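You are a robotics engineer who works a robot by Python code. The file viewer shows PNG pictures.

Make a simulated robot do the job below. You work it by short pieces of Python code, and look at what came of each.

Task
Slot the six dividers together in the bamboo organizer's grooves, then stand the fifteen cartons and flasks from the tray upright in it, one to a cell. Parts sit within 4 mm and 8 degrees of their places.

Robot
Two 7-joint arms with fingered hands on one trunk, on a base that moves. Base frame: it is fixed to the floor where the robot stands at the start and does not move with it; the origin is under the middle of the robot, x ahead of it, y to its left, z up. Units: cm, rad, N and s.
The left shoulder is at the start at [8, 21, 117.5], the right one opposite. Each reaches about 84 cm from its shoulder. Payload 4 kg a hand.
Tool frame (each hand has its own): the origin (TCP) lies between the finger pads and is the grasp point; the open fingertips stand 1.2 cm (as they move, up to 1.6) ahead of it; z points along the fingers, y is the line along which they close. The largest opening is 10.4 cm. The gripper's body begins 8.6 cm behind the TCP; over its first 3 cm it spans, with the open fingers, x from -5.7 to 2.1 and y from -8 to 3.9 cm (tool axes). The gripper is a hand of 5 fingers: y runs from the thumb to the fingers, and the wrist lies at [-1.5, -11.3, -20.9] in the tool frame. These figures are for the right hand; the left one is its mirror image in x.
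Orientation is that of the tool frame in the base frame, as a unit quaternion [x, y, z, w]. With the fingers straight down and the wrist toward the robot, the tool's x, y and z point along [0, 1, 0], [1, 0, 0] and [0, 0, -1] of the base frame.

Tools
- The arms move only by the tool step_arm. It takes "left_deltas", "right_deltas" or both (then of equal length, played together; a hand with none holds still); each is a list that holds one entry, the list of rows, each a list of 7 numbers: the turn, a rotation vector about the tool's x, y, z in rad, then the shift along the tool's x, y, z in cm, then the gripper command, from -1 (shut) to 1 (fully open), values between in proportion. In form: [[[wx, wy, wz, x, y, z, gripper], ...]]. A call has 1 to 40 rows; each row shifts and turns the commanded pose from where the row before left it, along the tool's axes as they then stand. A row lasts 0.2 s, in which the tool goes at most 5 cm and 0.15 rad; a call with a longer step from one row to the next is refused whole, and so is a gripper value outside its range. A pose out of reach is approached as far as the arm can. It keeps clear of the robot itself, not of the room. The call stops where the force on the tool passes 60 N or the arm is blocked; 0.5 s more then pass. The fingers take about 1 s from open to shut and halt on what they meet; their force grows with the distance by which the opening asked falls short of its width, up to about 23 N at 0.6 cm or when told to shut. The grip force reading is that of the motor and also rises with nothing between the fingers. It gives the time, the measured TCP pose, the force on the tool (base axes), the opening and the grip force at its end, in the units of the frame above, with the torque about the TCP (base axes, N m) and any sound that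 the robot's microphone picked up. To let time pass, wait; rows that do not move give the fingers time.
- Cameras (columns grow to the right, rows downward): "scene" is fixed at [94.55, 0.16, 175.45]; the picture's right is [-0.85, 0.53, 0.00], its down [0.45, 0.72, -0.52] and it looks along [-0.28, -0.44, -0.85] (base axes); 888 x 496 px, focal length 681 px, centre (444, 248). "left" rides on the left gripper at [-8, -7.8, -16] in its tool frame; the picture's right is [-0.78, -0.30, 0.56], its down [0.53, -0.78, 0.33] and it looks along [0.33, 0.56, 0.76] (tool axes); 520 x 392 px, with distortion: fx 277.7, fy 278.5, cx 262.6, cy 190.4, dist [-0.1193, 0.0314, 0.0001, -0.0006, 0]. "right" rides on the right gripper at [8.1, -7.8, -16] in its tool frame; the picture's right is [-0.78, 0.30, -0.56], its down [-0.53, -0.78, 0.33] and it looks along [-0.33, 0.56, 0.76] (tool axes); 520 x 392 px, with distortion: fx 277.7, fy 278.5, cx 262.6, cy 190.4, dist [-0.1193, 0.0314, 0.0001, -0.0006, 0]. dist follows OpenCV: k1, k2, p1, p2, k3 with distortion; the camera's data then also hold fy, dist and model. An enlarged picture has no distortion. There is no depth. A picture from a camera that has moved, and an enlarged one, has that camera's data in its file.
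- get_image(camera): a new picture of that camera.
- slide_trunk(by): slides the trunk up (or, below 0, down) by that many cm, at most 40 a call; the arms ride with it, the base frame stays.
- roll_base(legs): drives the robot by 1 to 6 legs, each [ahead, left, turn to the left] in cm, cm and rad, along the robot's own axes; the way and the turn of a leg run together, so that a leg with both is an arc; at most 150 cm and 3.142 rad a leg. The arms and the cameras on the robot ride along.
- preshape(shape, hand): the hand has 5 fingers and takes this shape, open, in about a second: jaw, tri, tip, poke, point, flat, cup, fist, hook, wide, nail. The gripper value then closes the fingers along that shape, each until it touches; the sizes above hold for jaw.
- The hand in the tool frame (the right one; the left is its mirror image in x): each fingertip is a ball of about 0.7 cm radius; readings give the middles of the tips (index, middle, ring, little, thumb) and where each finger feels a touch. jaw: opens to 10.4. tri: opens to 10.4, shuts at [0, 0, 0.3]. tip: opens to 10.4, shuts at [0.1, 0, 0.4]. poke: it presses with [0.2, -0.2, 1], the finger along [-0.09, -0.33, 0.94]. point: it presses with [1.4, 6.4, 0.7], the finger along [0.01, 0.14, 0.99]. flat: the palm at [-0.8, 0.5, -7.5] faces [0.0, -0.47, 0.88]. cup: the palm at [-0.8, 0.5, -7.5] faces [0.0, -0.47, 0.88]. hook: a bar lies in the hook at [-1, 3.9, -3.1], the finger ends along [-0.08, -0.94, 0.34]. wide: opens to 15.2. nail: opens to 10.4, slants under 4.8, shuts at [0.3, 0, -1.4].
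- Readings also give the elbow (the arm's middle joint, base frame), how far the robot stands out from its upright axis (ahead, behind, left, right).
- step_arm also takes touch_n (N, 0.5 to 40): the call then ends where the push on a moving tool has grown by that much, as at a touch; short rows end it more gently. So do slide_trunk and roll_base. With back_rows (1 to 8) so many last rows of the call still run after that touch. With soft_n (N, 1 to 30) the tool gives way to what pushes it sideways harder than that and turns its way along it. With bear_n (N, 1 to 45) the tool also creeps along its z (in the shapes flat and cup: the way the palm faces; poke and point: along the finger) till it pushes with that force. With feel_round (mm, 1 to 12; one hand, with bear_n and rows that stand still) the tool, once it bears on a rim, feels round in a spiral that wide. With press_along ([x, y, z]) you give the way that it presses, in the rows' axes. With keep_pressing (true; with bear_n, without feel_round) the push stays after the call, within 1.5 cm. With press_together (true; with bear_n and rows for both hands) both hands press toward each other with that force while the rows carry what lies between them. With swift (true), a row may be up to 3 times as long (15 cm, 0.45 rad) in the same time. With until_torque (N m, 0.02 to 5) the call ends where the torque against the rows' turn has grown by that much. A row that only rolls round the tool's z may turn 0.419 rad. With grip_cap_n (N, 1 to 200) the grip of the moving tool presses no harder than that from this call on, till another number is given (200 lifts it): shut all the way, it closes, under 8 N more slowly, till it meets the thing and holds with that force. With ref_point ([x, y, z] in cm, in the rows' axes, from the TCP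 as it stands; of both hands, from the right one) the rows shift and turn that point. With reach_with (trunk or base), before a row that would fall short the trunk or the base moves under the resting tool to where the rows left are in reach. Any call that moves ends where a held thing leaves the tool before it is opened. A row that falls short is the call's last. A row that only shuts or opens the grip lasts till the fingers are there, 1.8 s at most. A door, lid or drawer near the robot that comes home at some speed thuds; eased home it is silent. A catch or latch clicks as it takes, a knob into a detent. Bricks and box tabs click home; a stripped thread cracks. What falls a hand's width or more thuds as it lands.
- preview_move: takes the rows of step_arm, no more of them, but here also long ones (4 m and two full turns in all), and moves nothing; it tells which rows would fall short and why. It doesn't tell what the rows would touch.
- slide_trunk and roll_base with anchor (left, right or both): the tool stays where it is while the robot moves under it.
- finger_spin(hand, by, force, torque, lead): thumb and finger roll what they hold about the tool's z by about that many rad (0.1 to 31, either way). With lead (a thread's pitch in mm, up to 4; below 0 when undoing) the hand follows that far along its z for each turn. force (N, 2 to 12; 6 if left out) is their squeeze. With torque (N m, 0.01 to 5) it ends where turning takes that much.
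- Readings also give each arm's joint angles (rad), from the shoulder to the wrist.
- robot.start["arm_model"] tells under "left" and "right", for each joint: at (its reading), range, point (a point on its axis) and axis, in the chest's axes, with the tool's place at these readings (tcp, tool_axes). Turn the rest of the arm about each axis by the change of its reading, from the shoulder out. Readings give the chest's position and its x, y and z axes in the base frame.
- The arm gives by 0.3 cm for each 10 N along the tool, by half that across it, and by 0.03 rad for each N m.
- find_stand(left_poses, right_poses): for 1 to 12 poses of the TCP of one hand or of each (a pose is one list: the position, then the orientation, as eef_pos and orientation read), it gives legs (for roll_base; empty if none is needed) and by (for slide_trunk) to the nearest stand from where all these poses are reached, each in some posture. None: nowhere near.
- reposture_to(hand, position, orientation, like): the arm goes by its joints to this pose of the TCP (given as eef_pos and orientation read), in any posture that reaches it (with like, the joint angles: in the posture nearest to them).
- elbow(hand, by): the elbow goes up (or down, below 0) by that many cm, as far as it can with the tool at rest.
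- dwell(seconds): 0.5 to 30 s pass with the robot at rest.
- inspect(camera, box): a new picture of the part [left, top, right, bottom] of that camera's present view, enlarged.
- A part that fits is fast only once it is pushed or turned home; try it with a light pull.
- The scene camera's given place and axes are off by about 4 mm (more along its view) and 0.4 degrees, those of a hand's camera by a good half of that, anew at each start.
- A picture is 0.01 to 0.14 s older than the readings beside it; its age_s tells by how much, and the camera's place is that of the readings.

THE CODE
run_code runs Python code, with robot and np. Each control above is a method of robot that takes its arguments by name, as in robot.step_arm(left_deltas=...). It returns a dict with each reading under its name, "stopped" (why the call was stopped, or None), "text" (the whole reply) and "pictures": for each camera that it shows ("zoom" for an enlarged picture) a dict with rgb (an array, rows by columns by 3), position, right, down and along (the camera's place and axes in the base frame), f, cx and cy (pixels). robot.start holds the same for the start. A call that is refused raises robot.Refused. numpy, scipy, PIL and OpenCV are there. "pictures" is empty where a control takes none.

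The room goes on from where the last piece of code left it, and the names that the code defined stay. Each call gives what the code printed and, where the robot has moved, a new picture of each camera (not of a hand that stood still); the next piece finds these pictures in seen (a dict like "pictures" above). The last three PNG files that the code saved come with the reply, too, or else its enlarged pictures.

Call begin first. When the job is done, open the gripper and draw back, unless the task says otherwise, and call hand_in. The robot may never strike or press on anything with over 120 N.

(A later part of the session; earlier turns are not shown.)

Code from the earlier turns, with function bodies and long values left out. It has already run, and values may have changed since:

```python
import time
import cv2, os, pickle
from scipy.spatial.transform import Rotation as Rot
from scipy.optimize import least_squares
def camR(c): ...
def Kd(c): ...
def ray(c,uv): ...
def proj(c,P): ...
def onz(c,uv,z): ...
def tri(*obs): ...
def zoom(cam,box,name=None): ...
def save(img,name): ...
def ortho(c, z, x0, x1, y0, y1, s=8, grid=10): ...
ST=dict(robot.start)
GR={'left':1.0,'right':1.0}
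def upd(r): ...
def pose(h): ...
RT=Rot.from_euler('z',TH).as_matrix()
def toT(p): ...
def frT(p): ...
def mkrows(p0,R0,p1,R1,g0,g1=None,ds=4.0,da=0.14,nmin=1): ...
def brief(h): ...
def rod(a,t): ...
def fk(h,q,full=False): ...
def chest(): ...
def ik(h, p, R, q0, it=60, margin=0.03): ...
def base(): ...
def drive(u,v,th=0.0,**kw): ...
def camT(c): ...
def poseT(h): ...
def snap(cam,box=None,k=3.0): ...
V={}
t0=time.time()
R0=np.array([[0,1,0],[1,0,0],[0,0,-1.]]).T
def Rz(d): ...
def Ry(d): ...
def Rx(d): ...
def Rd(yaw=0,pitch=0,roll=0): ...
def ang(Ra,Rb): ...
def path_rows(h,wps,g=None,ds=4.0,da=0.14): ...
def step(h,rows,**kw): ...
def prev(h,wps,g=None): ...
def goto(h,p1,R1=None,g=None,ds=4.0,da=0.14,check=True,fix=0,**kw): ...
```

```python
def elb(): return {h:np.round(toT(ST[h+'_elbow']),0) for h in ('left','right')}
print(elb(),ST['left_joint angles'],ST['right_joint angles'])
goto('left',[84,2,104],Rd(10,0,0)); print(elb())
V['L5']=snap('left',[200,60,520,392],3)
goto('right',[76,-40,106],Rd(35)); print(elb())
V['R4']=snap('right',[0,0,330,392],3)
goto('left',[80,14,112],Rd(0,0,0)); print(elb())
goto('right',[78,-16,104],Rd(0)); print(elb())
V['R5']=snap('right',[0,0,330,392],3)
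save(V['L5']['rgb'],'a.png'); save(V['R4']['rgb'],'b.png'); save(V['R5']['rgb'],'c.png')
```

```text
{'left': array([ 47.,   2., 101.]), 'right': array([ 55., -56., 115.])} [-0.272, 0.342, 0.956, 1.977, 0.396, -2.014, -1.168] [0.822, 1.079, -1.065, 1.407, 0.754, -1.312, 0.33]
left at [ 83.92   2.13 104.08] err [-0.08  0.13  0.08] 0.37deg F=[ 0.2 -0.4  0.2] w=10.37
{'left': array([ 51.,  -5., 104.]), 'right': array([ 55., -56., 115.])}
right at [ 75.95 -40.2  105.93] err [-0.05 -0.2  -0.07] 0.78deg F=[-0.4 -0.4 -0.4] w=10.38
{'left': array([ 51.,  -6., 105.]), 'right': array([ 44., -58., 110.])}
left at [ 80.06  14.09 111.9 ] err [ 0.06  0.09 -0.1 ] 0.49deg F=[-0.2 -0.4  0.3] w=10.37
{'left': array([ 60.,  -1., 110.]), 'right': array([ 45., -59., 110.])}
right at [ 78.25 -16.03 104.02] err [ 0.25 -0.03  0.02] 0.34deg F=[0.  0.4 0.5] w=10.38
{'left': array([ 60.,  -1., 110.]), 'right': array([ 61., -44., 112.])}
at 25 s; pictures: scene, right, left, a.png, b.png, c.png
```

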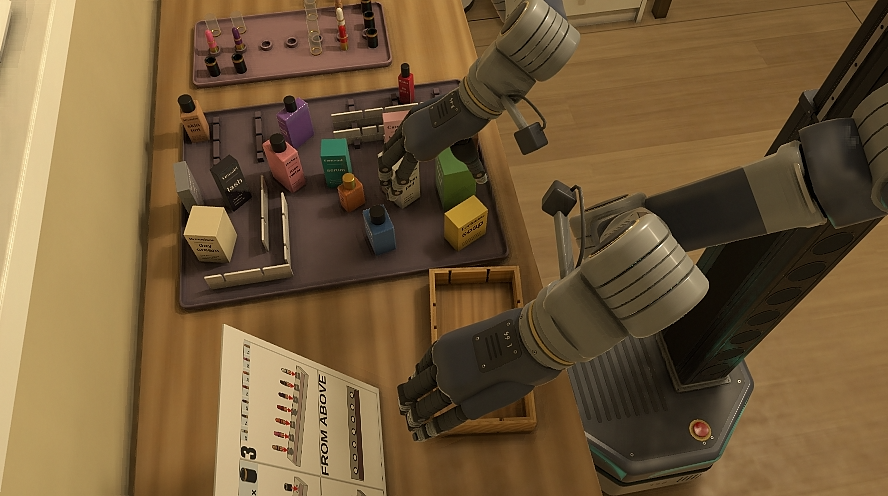

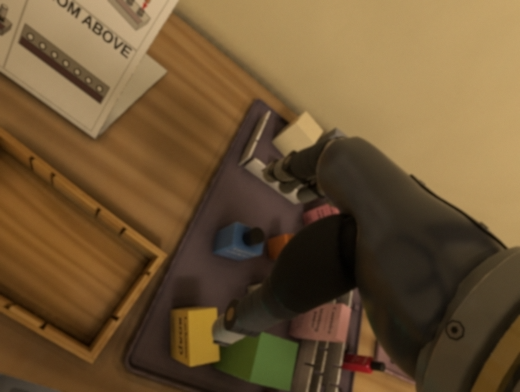

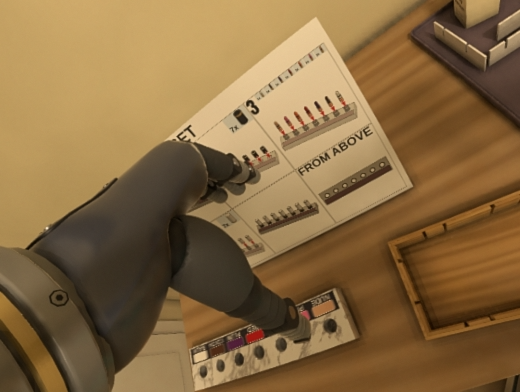

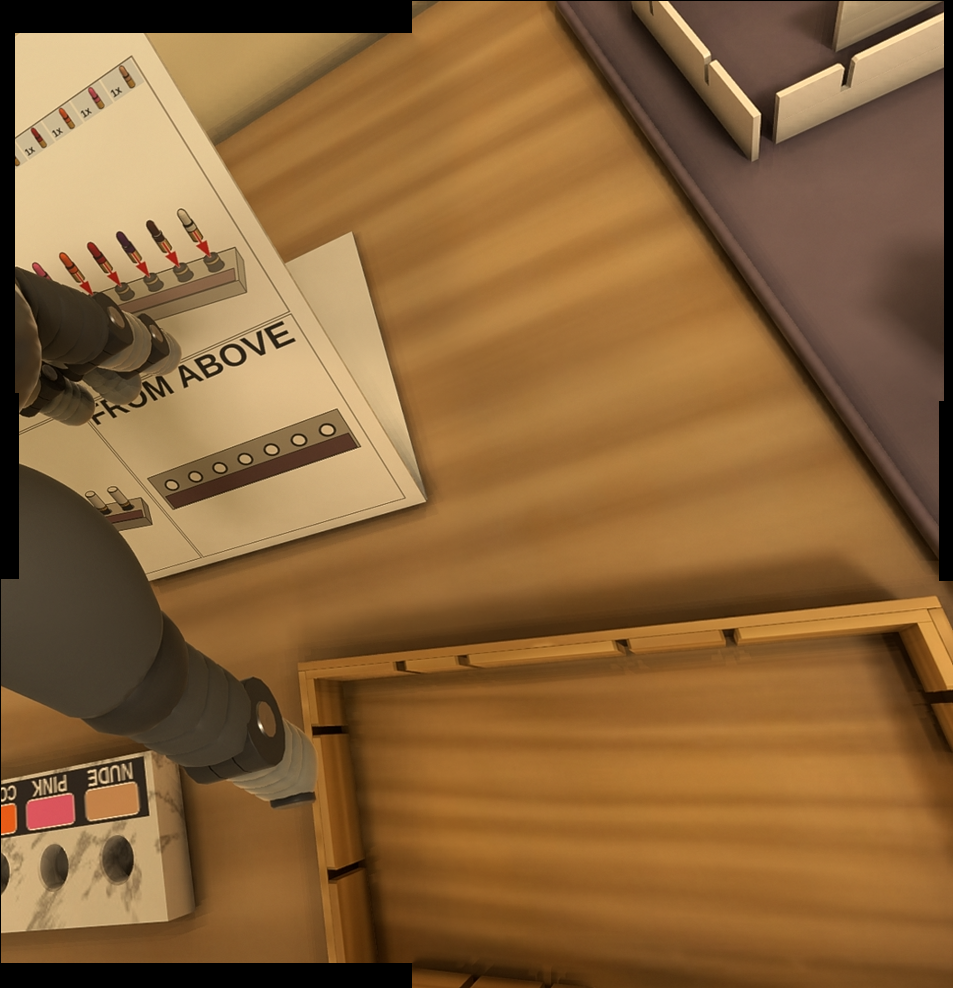

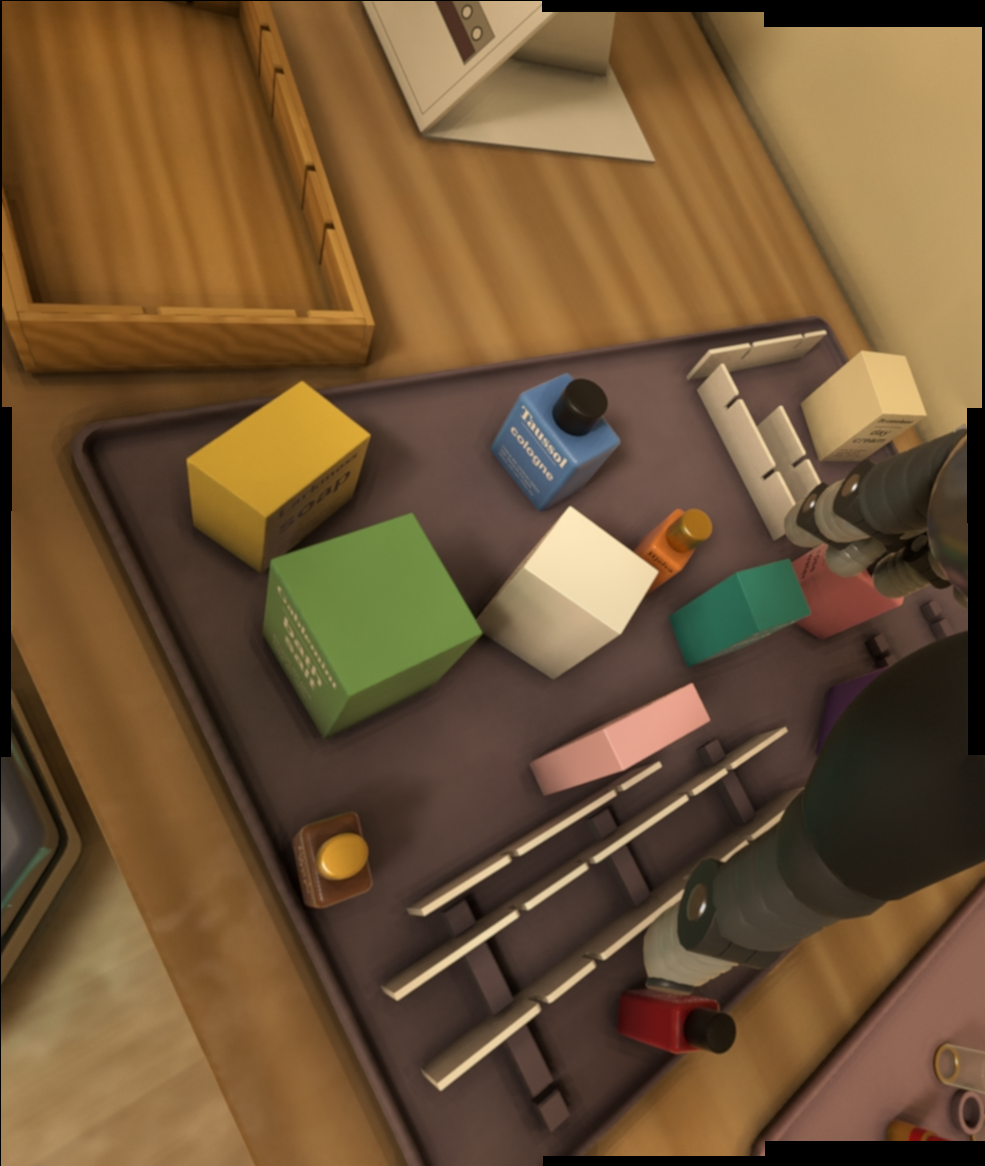

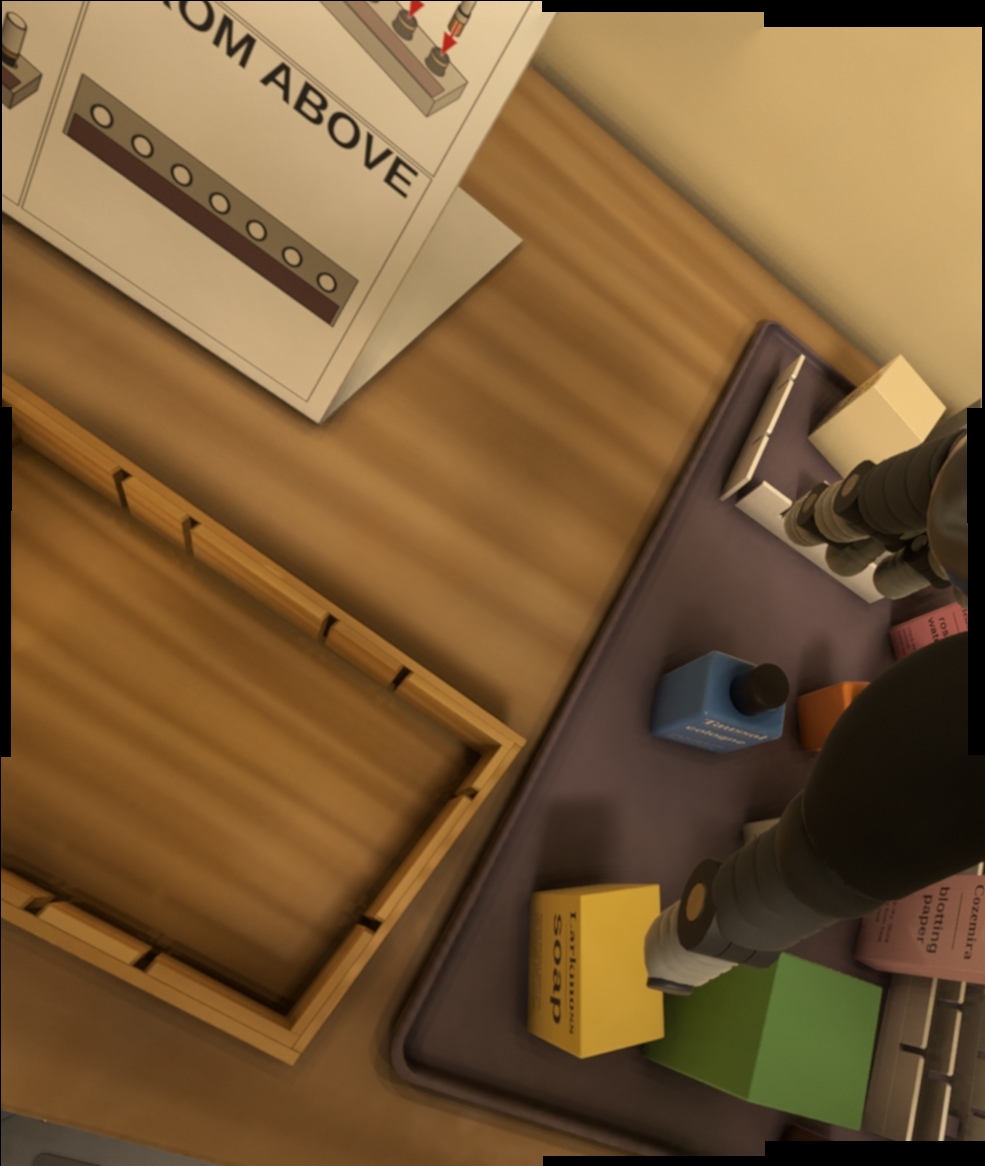

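```python
OBS={
'A':dict(S1=(1057,855),L2=(724,951),L4=(401,48),L5=(936,597),R4=(375,323),R5=(526,742)),
'B':dict(S1=(1416,843),L1=(346,892),L4=(686,69),R5=(295,1065)),
'C':dict(S1=(1485,1466),L1=(41,959),L3=(461,837),L4=(388,579)),
'D':dict(S1=(1078,1482),L2=(285,1048),L3=(345,477),L4=(179,445),L5=(298,663)),
'd1':dict(S1=(110,603),L2=(603,246),R3=(523,268),R2=(381,84),L1=(221,261),R1=(180,122),R4=(926,415)),
'd2':dict(S1=(237,609),L2=(619,296),R3=(453,305),R2=(317,104),L1=(232,296),R1=(130,154),R4=(883,415)),
'd3':dict(S1=(204,726),L2=(534,345),R3=(369,217),R2=(241,27),L1=(180,327),R1=(43,98),R4=(862,352)),
'd4':dict(S1=(75,720),L2=(518,290),R3=(448,186),R2=(316,12),L1=(169,288),R1=(99,70),R4=(906,355),R5=(901,355)),
'g1':dict(S1=(1082,366),L1=(536,601),R4=(482,631)),
'g2':dict(S1=(1211,343),L1=(608,680),R4=(347,692)),
'g3':dict(S1=(1249,452),L1=(512,737),R4=(271,559)),
'g4':dict(S1=(1114,476),L1=(444,655),R4=(413,514)),
'w1':dict(S1=(852,399),L1=(449,478),R4=(658,571)),
'w2':dict(S1=(928,348),L1=(513,497),R4=(619,632)),
'w3':dict(S1=(1016,425),L1=(473,568),R4=(529,571)),
'w4':dict(S1=(937,478),L1=(407,547),R4=(570,507)),
't1':dict(S1=(626,338),L1=(454,346),R2=(319,381),R3=(482,687),L2=(1083,354)),
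't2':dict(S1=(725,335),L1=(479,385),R2=(253,426),R3=(414,769)),
't3':dict(S1=(733,401),L1=(430,410),R2=(186,377),R3=(330,716)),
't4':dict(S1=(623,404),L1=(404,370),R2=(255,334),R3=(408,635),L2=(975,404)),
'y1':dict(S1=(1119,630),R4=(370,435)),
'y2':dict(S1=(1235,561),R4=(266,517)),
'y3':dict(S1=(1291,617),R4=(187,461)),
'y4':dict(S1=(1174,691),R4=(302,382)),
'i1':dict(L3=(453,300),L5=(427,502),R5=(320,423),R4=(423,133)),
'i2':dict(L2=(316,618),L5=(352,232),R4=(654,161),R5=(523,240)),
}
CAL={k:np.zeros(6) for k in ('scene','left','right')}
def cal(c,x=None,extra=None):
    x=CAL[c['cam']] if x is None else x
    if extra is not None: x=x+extra
    R=camR(c); d={k:v for k,v in c.items()}
    d['position']=np.array(c['position'])+R@x[3:]; R2=R@Rot.from_rotvec(x[:3]).as_matrix()
    d['right'],d['down'],d['along']=R2[:,0],R2[:,1],R2[:,2]; return d
def pj(c,P):
    q=(np.asarray(P,float)-c['position'])@np.array([c['right'],c['down'],c['along']]).T
    return np.stack([c['f']*q[...,0]/q[...,2]+c['cx'],c['f']*q[...,1]/q[...,2]+c['cy']],-1)
names=list(OBS); P0=np.array([tri(*[(V[v],uv) for v,uv in OBS[n].items()])[0] for n in names])
cams=['scene','left','right']
def resid(x):
    cs={v:cal(V[v],x[6*cams.index(V[v]['cam']):][:6]) for v in V}
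    Pp=x[18:].reshape(-1,3); r=[]
    for n,p in zip(names,Pp):
        for v,uv in OBS[n].items(): r+=list(pj(cs[v],p)-uv)
    pr=np.r_[np.ones(3)/0.007,np.ones(3)/0.5,np.tile(np.r_[np.ones(3)/0.004,np.ones(3)/0.25],2)]
    return np.r_[r,x[:18]*pr]
s=least_squares(resid,np.r_[np.zeros(18),P0.ravel()],loss='soft_l1',f_scale=1.5,x_scale='jac')
for i,k in enumerate(cams): CAL[k]=s.x[6*i:6*i+6].copy(); print(k,np.degrees(CAL[k][:3]),CAL[k][3:])
r=resid(s.x)[:-18].reshape(-1,2); i=0; byv={}
for n,p in zip(names,s.x[18:].reshape(-1,3)):
    o=[]
    for v in OBS[n]: o.append('%s(%.1f,%.1f)'%(v,*r[i])); byv.setdefault(v,[]).append(r[i]); i+=1
    print(n,p,' '.join(o))
for v in byv: print(v,np.mean(byv[v],0),np.std(byv[v],0))
PT=dict(zip(names,s.x[18:].reshape(-1,3)))
```

```text
scene [-0.382  0.065 -0.043] [0.991 0.2   0.322]
left [-0.124 -0.163  0.423] [ 0.055 -0.217 -0.234]
right [-0.004  0.147 -0.075] [0.005 0.041 0.086]
A [ 79.707 -14.767  84.18 ] S1(0.0,1.2) L2(-10.1,3.2) L4(-0.2,0.2) L5(2.6,-0.8) R4(-1.0,1.5) R5(1.0,-1.7)
B [ 66.03  -13.048  84.011] S1(-0.6,0.0) L1(-8.9,2.6) L4(4.4,0.2) R5(1.0,-0.7)
C [69.404 11.123 84.652] S1(-0.5,-1.8) L1(-0.8,0.1) L3(-0.8,-1.1) L4(6.7,3.8)
D [82.932  9.311 84.388] S1(0.8,1.0) L2(0.9,-0.0) L3(-0.6,-1.3) L4(-4.5,-0.5) L5(3.0,1.2)
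d1 [114.163 -29.851  88.264] S1(2.0,0.6) L2(-2.9,-0.1) R3(0.5,-0.9) R2(2.8,-1.0) L1(0.7,-1.9) R1(-0.8,2.8) R4(-0.1,1.2)
d2 [109.406 -28.703  88.343] S1(-0.5,0.0) L2(5.1,8.3) R3(2.2,-1.3) R2(0.0,-3.1) L1(0.9,3.3) R1(0.0,3.5) R4(0.5,-1.1)
d3 [110.676 -23.542  88.332] S1(-0.4,-0.4) L2(0.5,4.8) R3(0.7,0.3) R2(0.9,-2.9) L1(-1.1,-0.1) R1(-0.4,4.0) R4(-0.5,-0.8)
d4 [115.473 -24.713  88.284] S1(-0.6,-1.0) L2(-1.9,1.3) R3(-0.3,0.2) R2(0.2,-1.4) L1(0.8,-1.4) R1(-0.1,0.5) R4(-1.0,1.8) R5(-0.5,0.3)
g1 [ 75.542 -33.183  90.482] S1(0.2,0.1) L1(0.2,-3.1) R4(-0.7,-0.2)
g2 [ 70.243 -33.487  90.459] S1(0.2,-0.0) L1(-0.3,0.4) R4(0.4,0.2)
g3 [ 69.836 -27.842  90.458] S1(0.1,-0.2) L1(-3.4,-2.9) R4(-1.1,1.0)
g4 [ 75.185 -27.524  90.48 ] S1(1.7,0.7) L1(2.1,-4.6) R4(0.5,-1.0)
w1 [ 84.768 -33.542  89.954] S1(0.2,-0.0) L1(-0.6,-2.6) R4(-1.0,0.3)
w2 [ 81.426 -35.593  89.973] S1(0.3,0.1) L1(-0.5,1.1) R4(1.2,0.5)
w3 [ 78.776 -31.325  89.808] S1(-6.2,-0.9) L1(-0.8,2.5) R4(-1.2,0.5)
w4 [ 82.009 -29.043  89.985] S1(-0.2,-0.0) L1(0.5,-0.7) R4(-0.7,-0.4)
t1 [ 93.406 -39.19   88.898] S1(1.2,-0.8) L1(0.6,-4.1) R2(0.8,0.3) R3(-0.6,0.2) L2(-2.2,0.2)
t2 [ 89.475 -38.569  88.971] S1(-0.5,-0.2) L1(1.5,0.5) R2(1.0,-0.6) R3(-1.6,-0.0)
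t3 [ 89.853 -35.172  88.926] S1(-9.3,-0.0) L1(-0.3,1.6) R2(-1.1,-0.4) R3(0.8,2.4)
t4 [ 93.851 -35.687  88.855] S1(0.5,1.7) L1(0.6,-1.7) R2(0.6,-1.5) R3(-0.8,0.6) L2(0.3,-0.7)
y1 [ 75.952 -22.402  87.529] S1(0.1,0.0) R4(0.1,-0.0)
y2 [ 70.851 -24.983  87.329] S1(-0.1,-0.0) R4(-0.1,0.0)
y3 [ 69.222 -21.957  87.361] S1(0.2,0.0) R4(0.1,-0.0)
y4 [ 74.356 -19.305  87.465] S1(0.3,0.0) R4(0.3,-0.0)
i1 [89.975  1.522 80.248] L3(-0.9,-0.4) L5(1.3,-1.0) R5(-0.4,0.1) R4(-1.5,0.1)
i2 [109.192   0.474  80.006] L2(-0.8,0.9) L5(0.4,0.0) R4(1.3,0.4) R5(-0.2,0.1)
S1 [-0.453  0.004] [2.335 0.713]
L2 [-1.224  2.005] [3.855 2.787]
L4 [1.597 0.915] [4.322 1.696]
L5 [ 1.83  -0.146] [1.036 0.865]
R4 [-0.237  0.205] [0.793 0.747]
R5 [ 0.177 -0.402] [0.665 0.729]
L1 [-0.489 -0.609] [2.345 2.28 ]
L3 [-0.774 -0.923] [0.133 0.399]
R3 [0.116 0.187] [1.102 1.035]
R2 [ 0.647 -1.321] [1.031 1.11 ]
R1 [-0.31   2.714] [0.319 1.332]
at 25 s; pictures: none, as the robot has not moved
```

```python
def T2(**o): return tri(*[(cal(V[v]),uv) for v,uv in o.items()])
ZT=80.4
def rect(pts):
    pts=np.array(pts); c=pts.mean(0); e1=(pts[1]-pts[0]+pts[2]-pts[3])/2; e2=(pts[3]-pts[0]+pts[2]-pts[1])/2
    return [c[0],c[1],np.arctan2(e1[1],e1[0]),np.linalg.norm(e1[:2]),np.linalg.norm(e2[:2]),c[2]-ZT]
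OB={}
OB['cream']=('box',rect([PT['d%d'%i] for i in (1,2,3,4)]))
OB['green']=('box',rect([PT['g%d'%i] for i in (1,2,3,4)]))
OB['white']=('box',rect([PT['w%d'%i] for i in (1,2,3,4)]))
OB['teal']=('box',rect([PT['t%d'%i] for i in (1,2,3,4)]))
OB['yellow']=('box',rect([PT['y%d'%i] for i in (1,2,3,4)]))
OB['pink']=('box',rect([T2(S1=a,R2=b)[0] for a,b in [((870,233),(210,543)),((990,220),(109,645)),((996,251),(61,619)),((875,264),(163,522))]]))
OB['black']=('box',rect([T2(S1=a,L2=b)[0] for a,b in [((179,457),(706,185)),((258,398),(792,179)),((288,419),(788,207)),((209,480),(696,213))]]))
OB['grey']=('box',rect([T2(R2=a,L2=b)[0] for a,b in [((432,77),(608,185)),((520,137),(696,110)),((508,152),(716,119)),((420,92),(627,196))]]))
caps=dict(tint=dict(S1=(80,180),L1=(436,69),R2=(680,288),R1=(483,251)),purple=dict(S1=(497,180),L1=(522,217),R2=(512,405),R3=(695,679)),
 rose=dict(S1=(450,338),L1=(383,273),R2=(390,268),R3=(561,533),L2=(934,234)),orange=dict(S1=(733,492),L1=(384,450),R2=(105,343),R3=(232,676),L2=(942,543),R4=(696,525)),
 blue=dict(S1=(848,624),L1=(303,546),L2=(799,711),R4=(586,400),R5=(766,686)),red=dict(S1=(960,45),R2=(402,796),R4=(717,1032)),brown=dict(S1=(1233,272),L1=(740,678),R4=(344,856)))
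bot=dict(tint=[(110,351),(177,342)],purple=[(527,376),(596,321)],rose=[(513,551),(564,514)],orange=[(736,631),(799,592)],blue=[(848,802),(923,781)],red=[(941,192),(984,196)])
cS=cal(V['S1'])
print('bottoms',T2(S1=(258,831),R3=(353,315)),T2(S1=(288,720),R3=(425,386)),T2(S1=(948,614),R4=(479,624)),T2(S1=(513,551),L2=(868,411)))
for k,o in caps.items():
    c,e=T2(**o)
    if k in bot: b=onz(cS,bot[k],ZT)
    else: b=onz(cal(V['R4']),[(358,813),(372,891)],c[2]-2)
    d=b[1]-b[0]; yaw=np.arctan2(d[1],d[0]); n=np.array([-np.sin(yaw),np.cos(yaw)])
    OB[k]=('flask',[c[0],c[1],yaw,np.linalg.norm(d),2*abs(n@(b[0]-c)[:2]),c[2]-ZT-1.8,c[2]-ZT,1.0])
    print(k,c,e)
for k,v in OB.items(): print(k,np.array(v[1]))
# dividers: ends of top edges
for k,o in dict(s1=[dict(S1=(158,889),L2=(487,399),R3=(316,190)),dict(S1=(497,839),R3=(122,338),R2=(28,107))],
  s2=[dict(R3=(160,348),L2=(590,522),R2=(61,120)),dict(S1=(469,551),R3=(430,513),L2=(810,388))],
  s3=[dict(S1=(392,738),R3=(303,360),L2=(625,439)),dict(S1=(387,482),L2=(848,301))],
  s4=[dict(R2=(243,607),R4=(659,765)),dict(S1=(1165,282),R2=(23,866),R4=(421,915))],
  l1=[dict(S1=(674,308),R2=(388,508),R3=(543,799)),dict(S1=(1202,237),R2=(43,944),R4=(396,997))],
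  l2=[dict(S1=(666,240),R2=(453,546),R3=(615,833)),dict(S1=(1185,171),R2=(152,979),R4=(440,1087))]).items():
    a,b=T2(**o[0]),T2(**o[1]); d=b[0]-a[0]; c=(a[0]+b[0])/2
    print(k,a,b,np.linalg.norm(d))
    OB[k]=('div',[c[0],c[1],np.arctan2(d[1],d[0]),np.linalg.norm(d),0.3,c[2]-ZT])
```

```text
bottoms (array([110.773, -23.582,  80.369]), [0.01, 0.01]) (array([109.475, -28.674,  80.392]), [0.0, 0.0]) (array([ 81.051, -30.927,  77.129]), [0.95, 0.95]) (array([ 99.793, -35.416,  80.65 ]), [0.04, 0.04])
tint [115.388 -51.383  89.228] [0.12, 0.12, 0.05, 0.03]
purple [ 97.869 -47.135  90.415] [0.14, 0.12, 0.08, 0.03]
rose [100.169 -38.408  91.22 ] [0.05, 0.09, 0.01, 0.05, 0.11]
orange [ 89.934 -31.542  87.591] [0.08, 0.16, 0.05, 0.02, 0.08, 0.04]
blue [ 86.254 -23.343  88.954] [0.14, 0.16, 0.08, 0.07, 0.13]
red [ 77.56  -53.225  88.915] [0.07, 0.04, 0.08]
brown [ 68.191 -38.707  88.437] [0.05, 0.13, 0.08]
cream [112.43  -26.702   2.903   4.915   5.308   7.906]
green [ 72.702 -30.509  -3.083   5.333   5.665  10.07 ]
white [ 81.745 -32.376  -2.559   3.937   5.151   9.53 ]
teal [ 91.646 -37.155   2.999   4.005   3.475   8.513]
yellow [ 72.595 -22.162  -2.669   5.747   3.46    7.021]
pink [ 80.483 -40.208   3.121   4.977   1.737  10.617]
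black [108.991 -35.709  -2.4     4.066   1.538   9.693]
grey [115.237 -34.856  -1.453   5.72    1.734   9.496]
tint [115.388 -51.383  -3.138   2.951   3.143   7.028   8.828   1.   ]
purple [ 97.869 -47.135  -2.459   4.209   2.088   8.215  10.015   1.   ]
rose [100.169 -38.408  -2.534   2.779   4.9     9.02   10.82    1.   ]
orange [ 89.934 -31.542  -2.647   3.212   1.988   5.391   7.191   1.   ]
blue [ 86.254 -23.343  -2.996   3.147   4.704   6.754   8.554   1.   ]
red [ 77.56  -53.225   2.845   2.025   1.552   6.715   8.515   1.   ]
brown [ 68.191 -38.707  -1.797   3.05    1.93    6.237   8.037   1.   ]
s1 (array([113.589, -19.4  ,  83.94 ]), [0.04, 0.11, 0.08]) (array([100.793, -19.367,  83.944]), [0.01, 0.03, 0.03]) 12.796291724004298
s2 (array([101.313, -20.546,  83.925]), [0.04, 0.04, 0.06]) (array([101.128, -33.285,  83.956]), [0.02, 0.08, 0.1]) 12.740058156755667
s3 (array([104.611, -24.691,  84.044]), [0.06, 0.04, 0.1]) (array([104.347, -37.573,  83.72 ]), [0.03, 0.03]) 12.889214130606439
s4 (array([ 82.969, -42.499,  84.203]), [0.02, 0.02]) (array([ 70.273, -42.585,  83.944]), [0.05, 0.05, 0.06]) 12.698911358394982
l1 (array([ 91.586, -44.794,  83.915]), [0.08, 0.07, 0.02]) (array([ 68.187, -44.908,  83.931]), [0.04, 0.08, 0.05]) 23.399388187799254
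l2 (array([ 91.603, -48.803,  83.889]), [0.06, 0.08, 0.02]) (array([ 68.201, -48.947,  83.909]), [0.04, 0.1, 0.08]) 23.402618612644606
at 25 s; pictures: none, as the robot has not moved
```

```python
from scipy.ndimage import map_coordinates, gaussian_filter
def rz(a): c,s=np.cos(a),np.sin(a); return np.array([[c,-s,0],[s,c,0],[0,0,1.]])
def boxedges(lo,hi,n=6,skip=()):
    out=[];t=np.linspace(0.15,0.85,n)
    for ax in range(3):
        a,b=[i for i in range(3) if i!=ax]
        for sa in (0,1):
            for sb in (0,1):
                p=np.zeros((n,3)); p[:,ax]=lo[ax]+(hi[ax]-lo[ax])*t; p[:,a]=(lo,hi)[sa][a]; p[:,b]=(lo,hi)[sb][b]
                tg=np.zeros((n,3)); tg[:,ax]=1; n1=np.zeros((n,3)); n1[:,a]=2*sa-1; n2=np.zeros((n,3)); n2[:,b]=2*sb-1
                out.append((p,tg,n1,n2))
    return [np.concatenate(x) for x in zip(*out)]
def seg(a,b,n,m=0.15):
    a=np.array(a,float);b=np.array(b,float);t=np.linspace(m,1-m,n)[:,None] if n>1 else np.array([[0.5]])
    return a+(b-a)*t, np.tile((b-a)/np.linalg.norm(b-a),(n,1))
def shape_edges(kind,d,o):
    """edge points, tangents, validity in the part's frame (origin bottom middle); o camera in that frame"""
    if kind=='box':
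        p,t,n1,n2=boxedges([-d[0]/2,-d[1]/2,0],[d[0]/2,d[1]/2,d[2]]); v=o-p
        vn=v/np.linalg.norm(v,axis=1)[:,None]; a=(vn*n1).sum(1); b=(vn*n2).sum(1)
        return p,t,(np.maximum(a,b)>0.12)&(np.minimum(abs(a),abs(b))>0.05)
    if kind=='flask':
        r=0.25; p,t,n1,n2=boxedges([-d[0]/2+r,-d[1]/2+r,r],[d[0]/2-r,d[1]/2-r,d[2]-r]); v=o-p
        ok=((v*n1).sum(1)*(v*n2).sum(1))<0
        n=np.cross(t,v); n/=np.linalg.norm(n,axis=1)[:,None]; n*=np.sign((n*(n1+n2)).sum(1))[:,None]; p=p+r*n
        az=np.arctan2(o[1],o[0]); rc=0.15; R=d[4]
        a=az+np.pi+np.linspace(-1.3,1.3,9); e=np.c_[np.cos(a),np.sin(a),0*a]; tg=np.c_[-np.sin(a),np.cos(a),0*a]
        q=e*(R-rc)+[0,0,d[3]-rc]; n=np.cross(tg,o-q); n/=np.linalg.norm(n,axis=1)[:,None]; n*=np.sign((n*(e+[0,0,1])).sum(1))[:,None]; q=q+rc*n
        a2=az+np.array([1,1,-1,-1])*np.arccos(min(0.9,R/np.hypot(o[0],o[1]))); q2=np.c_[R*np.cos(a2),R*np.sin(a2),d[2]+(d[3]-d[2])*np.array([.4,.7,.4,.7])]
        return np.r_[p,q,q2],np.r_[t,tg,np.tile([0,0,1.],(4,1))],np.r_[ok,np.ones(9,bool),np.full(4,np.hypot(o[0],o[1])>0.3*abs(o[2]))]
    if kind=='div':
        L,th,H=d[:3]; sl=np.array(d[3:]); p,t,n1,n2=boxedges([-L/2,-th/2,0],[L/2,th/2,H],n=10); v=o-p
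        vn=v/np.linalg.norm(v,axis=1)[:,None]; a=(vn*n1).sum(1); b=(vn*n2).sum(1)
        ok=(np.maximum(a,b)>0.12)&(a*b<0)
        for s in sl: ok&=~((abs(p[:,0]-s)<0.6)&(p[:,2]>H/2))
        return p,t,ok
    if kind=='org':
        W,L,H,w,fl=d[:5]; S=[]
        p,t,n1,n2=boxedges([-W/2,-L/2,0],[W/2,L/2,H],n=12); v=o-p
        vn=v/np.linalg.norm(v,axis=1)[:,None]; a=(vn*n1).sum(1); b=(vn*n2).sum(1); ok=(np.maximum(a,b)>0.12)&(np.minimum(abs(a),abs(b))>0.05)
        return p,t,ok
def shape_solids(kind,d):
    if kind=='box': return [([-d[0]/2,-d[1]/2,0],[d[0]/2,d[1]/2,d[2]])]
    if kind=='flask': return [([-d[0]/2,-d[1]/2,0],[d[0]/2,d[1]/2,d[2]]),([-d[4]*.9,-d[4]*.9,d[2]],[d[4]*.9,d[4]*.9,d[3]])]
    if kind=='div': return [([-d[0]/2,-d[1]/2,0],[d[0]/2,d[1]/2,d[2]])]
    if kind=='org':
        W,L,H,w,fl=d[:5]
        return [([-W/2,-L/2,0],[-W/2+w,L/2,H]),([W/2-w,-L/2,0],[W/2,L/2,H]),([-W/2,-L/2,0],[W/2,-L/2+w,H]),([-W/2,L/2-w,0],[W/2,L/2,H])]
def hit(o,P,lo,hi,m=0.0):
    lo=np.array(lo)-m;hi=np.array(hi)+m; d=P-o; d=np.where(abs(d)<1e-9,1e-9,d)
    t1=(lo-o)/d;t2=(hi-o)/d; a=np.minimum(t1,t2).max(1); b=np.maximum(t1,t2).min(1)
    return (a<b)&(a<1-0.3/np.linalg.norm(d,axis=1))&(b>0)
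HP={'left':[(0,235),(120,165),(160,135),(200,136),(240,152),(265,170),(250,195),(220,208),(245,240),(270,285),(300,295),(316,325),(305,348),(255,335),(180,300),(120,375),(110,392),(0,392)]}
HP['right']=[(525-x,y) for x,y in HP['left']]
def handmask(c,uv):
    if c['cam']=='scene' or c.get('nohand'): return np.zeros(len(uv),bool)
    x=(uv[:,0]-c['cx'])/c['f']; y=(uv[:,1]-c['cy'])/c['f']; r2=x*x+y*y; k=1-0.1193*r2+0.0314*r2*r2
    poly=np.array(HP[c['cam']],np.float32)
    return np.array([cv2.pointPolygonTest(poly,(float(a),float(b)),True)>-3 for a,b in zip(262.6+277.7*x*k,190.4+278.5*y*k)])
def search(c,uv,nrm,rng,pre=None):
    if 'sm' not in c: c['sm']=gaussian_filter(np.sqrt(c['rgb'].astype(np.float32)*255),(0.7,0.7,0))
    im=c['sm']; s=np.arange(-rng-1,rng+1.01,0.5); tt=np.arange(-3,4); tg=np.c_[-nrm[:,1],nrm[:,0]]
    X=uv[:,None,None,:]+s[None,:,None,None]*nrm[:,None,None,:]+tt[None,None,:,None]*tg[:,None,None,:]-0.5
    pr=np.stack([map_coordinates(im[...,k],[X[...,1],X[...,0]],order=1,mode='nearest') for k in range(3)],-1).mean(2)
    g=np.linalg.norm(pr[:,2:]-pr[:,:-2],axis=-1); s=s[1:-1]
    pk=np.zeros_like(g); pk[:,1:-1]=g[:,1:-1]*((g[:,1:-1]>=g[:,2:])&(g[:,1:-1]>=g[:,:-2]))
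    i=np.clip((np.sqrt(pk)*np.exp(-0.5*(s/(rng*0.8))**2)).argmax(1),1,len(s)-2); j=np.arange(len(uv))
    a,b,d=g[j,i-1],g[j,i],g[j,i+1]; off=s[i]+0.5*np.clip(0.5*(a-d)/np.minimum(a-2*b+d,-1e-6),-1,1)
    return off,pk[j,i]
# part: dict(kind,p (bottom middle),R,d)
W_={}
for k,(kind,v) in OB.items(): W_[k]=dict(kind=kind,p=np.array([v[0],v[1],ZT]),R=rz(v[2]),d=np.array(v[3:],float))
c=(PT['A']+PT['B']+PT['C']+PT['D'])/4; e=PT['A']-PT['B']+PT['D']-PT['C']
W_['org']=dict(kind='org',p=np.array([c[0],c[1],80.0]),R=rz(np.arctan2(e[1],e[0])),d=np.array([13.8,24.4,4.2,0.8,0.5]))
def wedges(w,c):
    o=(c['position']-w['p'])@w['R']; p,t,ok=shape_edges(w['kind'],w['d'],o); return p@w['R'].T+w['p'],t@w['R'].T,ok
def visible(k,c,World):
    Pp,T,ok=wedges(World[k],c); uv=pj(c,Pp); H,Wd=c['rgb'].shape[:2]
    ok=ok&(uv[:,0]>8)&(uv[:,0]<Wd-8)&(uv[:,1]>8)&(uv[:,1]<H-8)&(((Pp-c['position'])@c['along'])>3)
    if not ok.any(): return Pp,T,ok,uv
    ui=np.clip(uv.astype(int),0,[Wd-1,H-1]); ok&=c['mask'][ui[:,1],ui[:,0]]
    for k2,w in World.items():
        o=(c['position']-w['p'])@w['R']; q=(Pp-w['p'])@w['R']
        for lo,hi in shape_solids(w['kind'],w['d']): ok&=~hit(o,q,lo,hi,0.15 if k2!=k else -0.13)
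    idx=np.where(ok)[0]
    if len(idx): ok[idx[handmask(c,uv[idx])]]=False
    return Pp,T,ok,uv
def assoc(k,c,World,rng,thr=4):
    Pp,T,ok,uv=visible(k,c,World); idx=np.where(ok)[0]
    if len(idx)==0: return None
    t=pj(c,Pp[idx]+0.1*T[idx])-uv[idx]; t/=np.linalg.norm(t,axis=1)[:,None]; n=np.c_[-t[:,1],t[:,0]]
    off,g=search(c,uv[idx],n,rng); m=g>thr
    if not m.any(): return None
    return idx[m],n[m],(uv[idx]+off[:,None]*n)[m],np.clip(g[m]/15,0.3,1)
def pert(w,x):
    return dict(w,p=w['p']+x[:3],R=Rot.from_rotvec(x[3:6]).as_matrix()@w['R'],d=w['d']+x[6:])
def eres(w,c,a):
    Pp,_,_=wedges(w,c); return ((pj(c,Pp[a[0]])-a[2])*a[1]).sum(1)
EX={v:np.zeros(6) for v in V}
def bigfit(views,World,rngs,sv=(0.0005,0.02),fixcal=False):
    keys=list(World); off={};n=0
    for k in keys: off[k]=n; n+=6+len(World[k]['d'])
    for k in cams: off[k]=n; n+=6
    for v in views: off[v]=n; n+=6
    for rng in rngs:
        cs={v:cal(V[v],extra=EX[v]) for v in views}
        A={(k,v):assoc(k,cs[v],World,rng) for k in keys for v in views}
        for it in range(2):
            cs={v:cal(V[v],extra=EX[v]) for v in views}
            cp={v:[cal(V[v],extra=EX[v]+np.eye(6)[i]*1e-4) for i in range(6)] for v in views}
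            H=np.zeros((n,n));g=np.zeros(n);allr=[]
            for (k,v),a in A.items():
                if a is None: continue
                w=World[k];c=cs[v];m=6+len(w['d']); r=eres(w,c,a)
                J=np.array([(eres(pert(w,np.eye(m)[i]*1e-4),c,a)-r)/1e-4 for i in range(m)]).T
                Jc=np.array([(eres(w,cp[v][i],a)-r)/1e-4 for i in range(6)]).T
                J=np.c_[J,Jc,Jc]; ii=np.r_[off[k]+np.arange(m),off[V[v]['cam']]+np.arange(6),off[v]+np.arange(6)]
                wt=a[3]/(1+(r/max(0.6,rng/4))**2)
                H[np.ix_(ii,ii)]+=J.T@(J*wt[:,None]); g[ii]+=J.T@(r*wt); allr+=list(r)
            def prior(i,val,s): H[i,i]+=1/s**2; g[i]+=val/s**2
            for k in keys:
                for i in range(6+len(World[k]['d'])): prior(off[k]+i,0,1e-5 if i in (3,4) else 1.0)
            on=[k for k in keys if k!='org']
            for k in on[1:]:
                i,j=off[k]+2,off[on[0]]+2; wv=1e5; dz=World[k]['p'][2]-World[on[0]]['p'][2]
                H[i,i]+=wv;H[j,j]+=wv;H[i,j]-=wv;H[j,i]-=wv;g[i]+=wv*dz;g[j]-=wv*dz
            for k in cams:
                for i in range(6):
                    if fixcal: prior(off[k]+i,0,1e-6)
                    else: prior(off[k]+i,CAL[k][i],0.007 if i<3 else 0.5)
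            for v in views:
                for i in range(6): prior(off[v]+i,EX[v][i],sv[i//3])
            dx=-np.linalg.solve(H,g)
            for k in keys: World[k]=pert(World[k],dx[off[k]:off[k]+6+len(World[k]['d'])])
            for k in cams: CAL[k]=CAL[k]+dx[off[k]:off[k]+6]
            for v in views: EX[v]=EX[v]+dx[off[v]:off[v]+6]
        print(rng,len(allr),np.median(np.abs(allr)))
def draw(c,World,keys=None,sc=1):
    im=c['rgb'].copy()
    if sc!=1: im=cv2.resize(im,None,fx=sc,fy=sc,interpolation=cv2.INTER_CUBIC)
    for k in keys or World:
        Pp,T,ok,uv=visible(k,c,World)
        for p,t in zip(Pp[ok],T[ok]):
            a,b=(pj(c,p-0.12*t)*sc-0.5)*16,(pj(c,p+0.12*t)*sc-0.5)*16
            cv2.line(im,tuple(a.astype(int).tolist()),tuple(b.astype(int).tolist()),(0,255,255),1,cv2.LINE_AA,4)
    return im
def yawof(w): return np.degrees(np.arctan2(w['R'][1,0],w['R'][0,0]))
t0=time.time()
bigfit(list(V),W_,[10,8,6,4,3,3],sv=(0.002,0.1)); print(time.time()-t0)
for k in cams: print(k,np.degrees(CAL[k][:3]),CAL[k][3:])
for v in V: print(v,np.degrees(EX[v][:3]),EX[v][3:])
for k,w in W_.items(): print(k,w['p'],round(yawof(w),1),w['d'])
for v,f in zip(['S1','R2','L2'],'abc'): save(draw(cal(V[v],extra=EX[v]),W_),f+'.png')
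```

```text
10 5438 0.40630627052365825
8 5524 0.23375675508147714
6 5516 0.208805680502604
4 5503 0.18735515161956656
3 5488 0.18183206038802704
3 5485 0.18007123182601328
25.926876068115234
scene [-0.274  0.3    0.067] [0.387 0.343 0.079]
left [ 0.051 -0.145  0.315] [-0.063 -0.208 -0.237]
right [0.007 0.176 0.05 ] [ 0.034 -0.061  0.098]
L1 [-0.062  0.026 -0.023] [ 0.068 -0.091  0.008]
S1 [-0.022  0.024  0.005] [0.015 0.014 0.003]
R1 [-0.008 -0.024 -0.099] [-0.062 -0.008  0.069]
L2 [ 0.036  0.006 -0.113] [-0.013  0.088  0.058]
R2 [-0.02  -0.002  0.01 ] [ 0.044 -0.043 -0.073]
L3 [ 0.027 -0.006  0.015] [-0.019 -0.022  0.012]
R3 [ 0.034 -0.057  0.001] [0.019 0.03  0.006]
L4 [-0.073 -0.063 -0.061] [0.043 0.061 0.008]
L5 [0.077 0.025 0.207] [-0.083 -0.044 -0.096]
R4 [-0.037  0.077  0.029] [-0.02   0.004 -0.066]
R5 [0.031 0.02  0.063] [0.019 0.014 0.068]
cream [112.545 -26.696  80.55 ] 166.1 [4.946 5.356 7.922]
green [ 72.786 -30.471  80.55 ] -176.3 [5.343 5.856 9.958]
white [ 81.781 -32.306  80.55 ] -149.2 [4.048 5.351 9.543]
teal [ 91.755 -37.12   80.55 ] 172.4 [4.035 3.55  8.529]
yellow [ 72.708 -22.042  80.55 ] -152.7 [5.837 3.539 6.968]
pink [ 80.618 -40.145  80.55 ] 178.6 [ 4.95   1.951 10.532]
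black [108.973 -35.402  80.55 ] -140.9 [3.996 1.916 9.914]
grey [115.676 -34.796  80.55 ] -83.0 [5.84  1.915 9.305]
tint [115.476 -51.469  80.549] -177.5 [3.125 3.594 6.894 9.153 1.148]
purple [ 97.975 -47.119  80.55 ] -140.2 [ 5.379  2.305  8.173 10.384  0.912]
rose [100.322 -38.435  80.55 ] -144.0 [ 3.141  5.367  8.747 10.962  1.151]
orange [ 90.063 -31.535  80.55 ] -152.4 [3.546 2.375 5.175 7.343 0.973]
blue [ 86.4   -23.326  80.55 ] -167.3 [3.54  4.956 6.626 8.748 1.164]
red [ 77.586 -53.143  80.55 ] 146.7 [2.291 1.989 6.517 8.79  0.739]
brown [ 68.265 -38.681  80.55 ] -101.5 [3.162 1.989 6.082 8.18  0.783]
s1 [107.317 -19.339  80.549] -179.9 [12.846  0.321  3.588]
s2 [101.295 -26.855  80.55 ] -90.7 [12.815  0.334  3.602]
s3 [104.542 -30.996  80.549] -91.5 [12.838  0.338  3.583]
s4 [ 76.776 -42.477  80.55 ] 180.0 [12.869  0.327  3.591]
l1 [ 79.956 -44.785  80.55 ] -179.9 [23.46   0.329  3.59 ]
l2 [ 79.966 -48.775  80.55 ] -179.8 [23.46   0.335  3.591]
org [74.681 -1.725 80.31 ] -7.8 [13.783 24.388  4.015  0.8    0.5  ]
at 25 s; pictures: a.png, b.png, c.png
```

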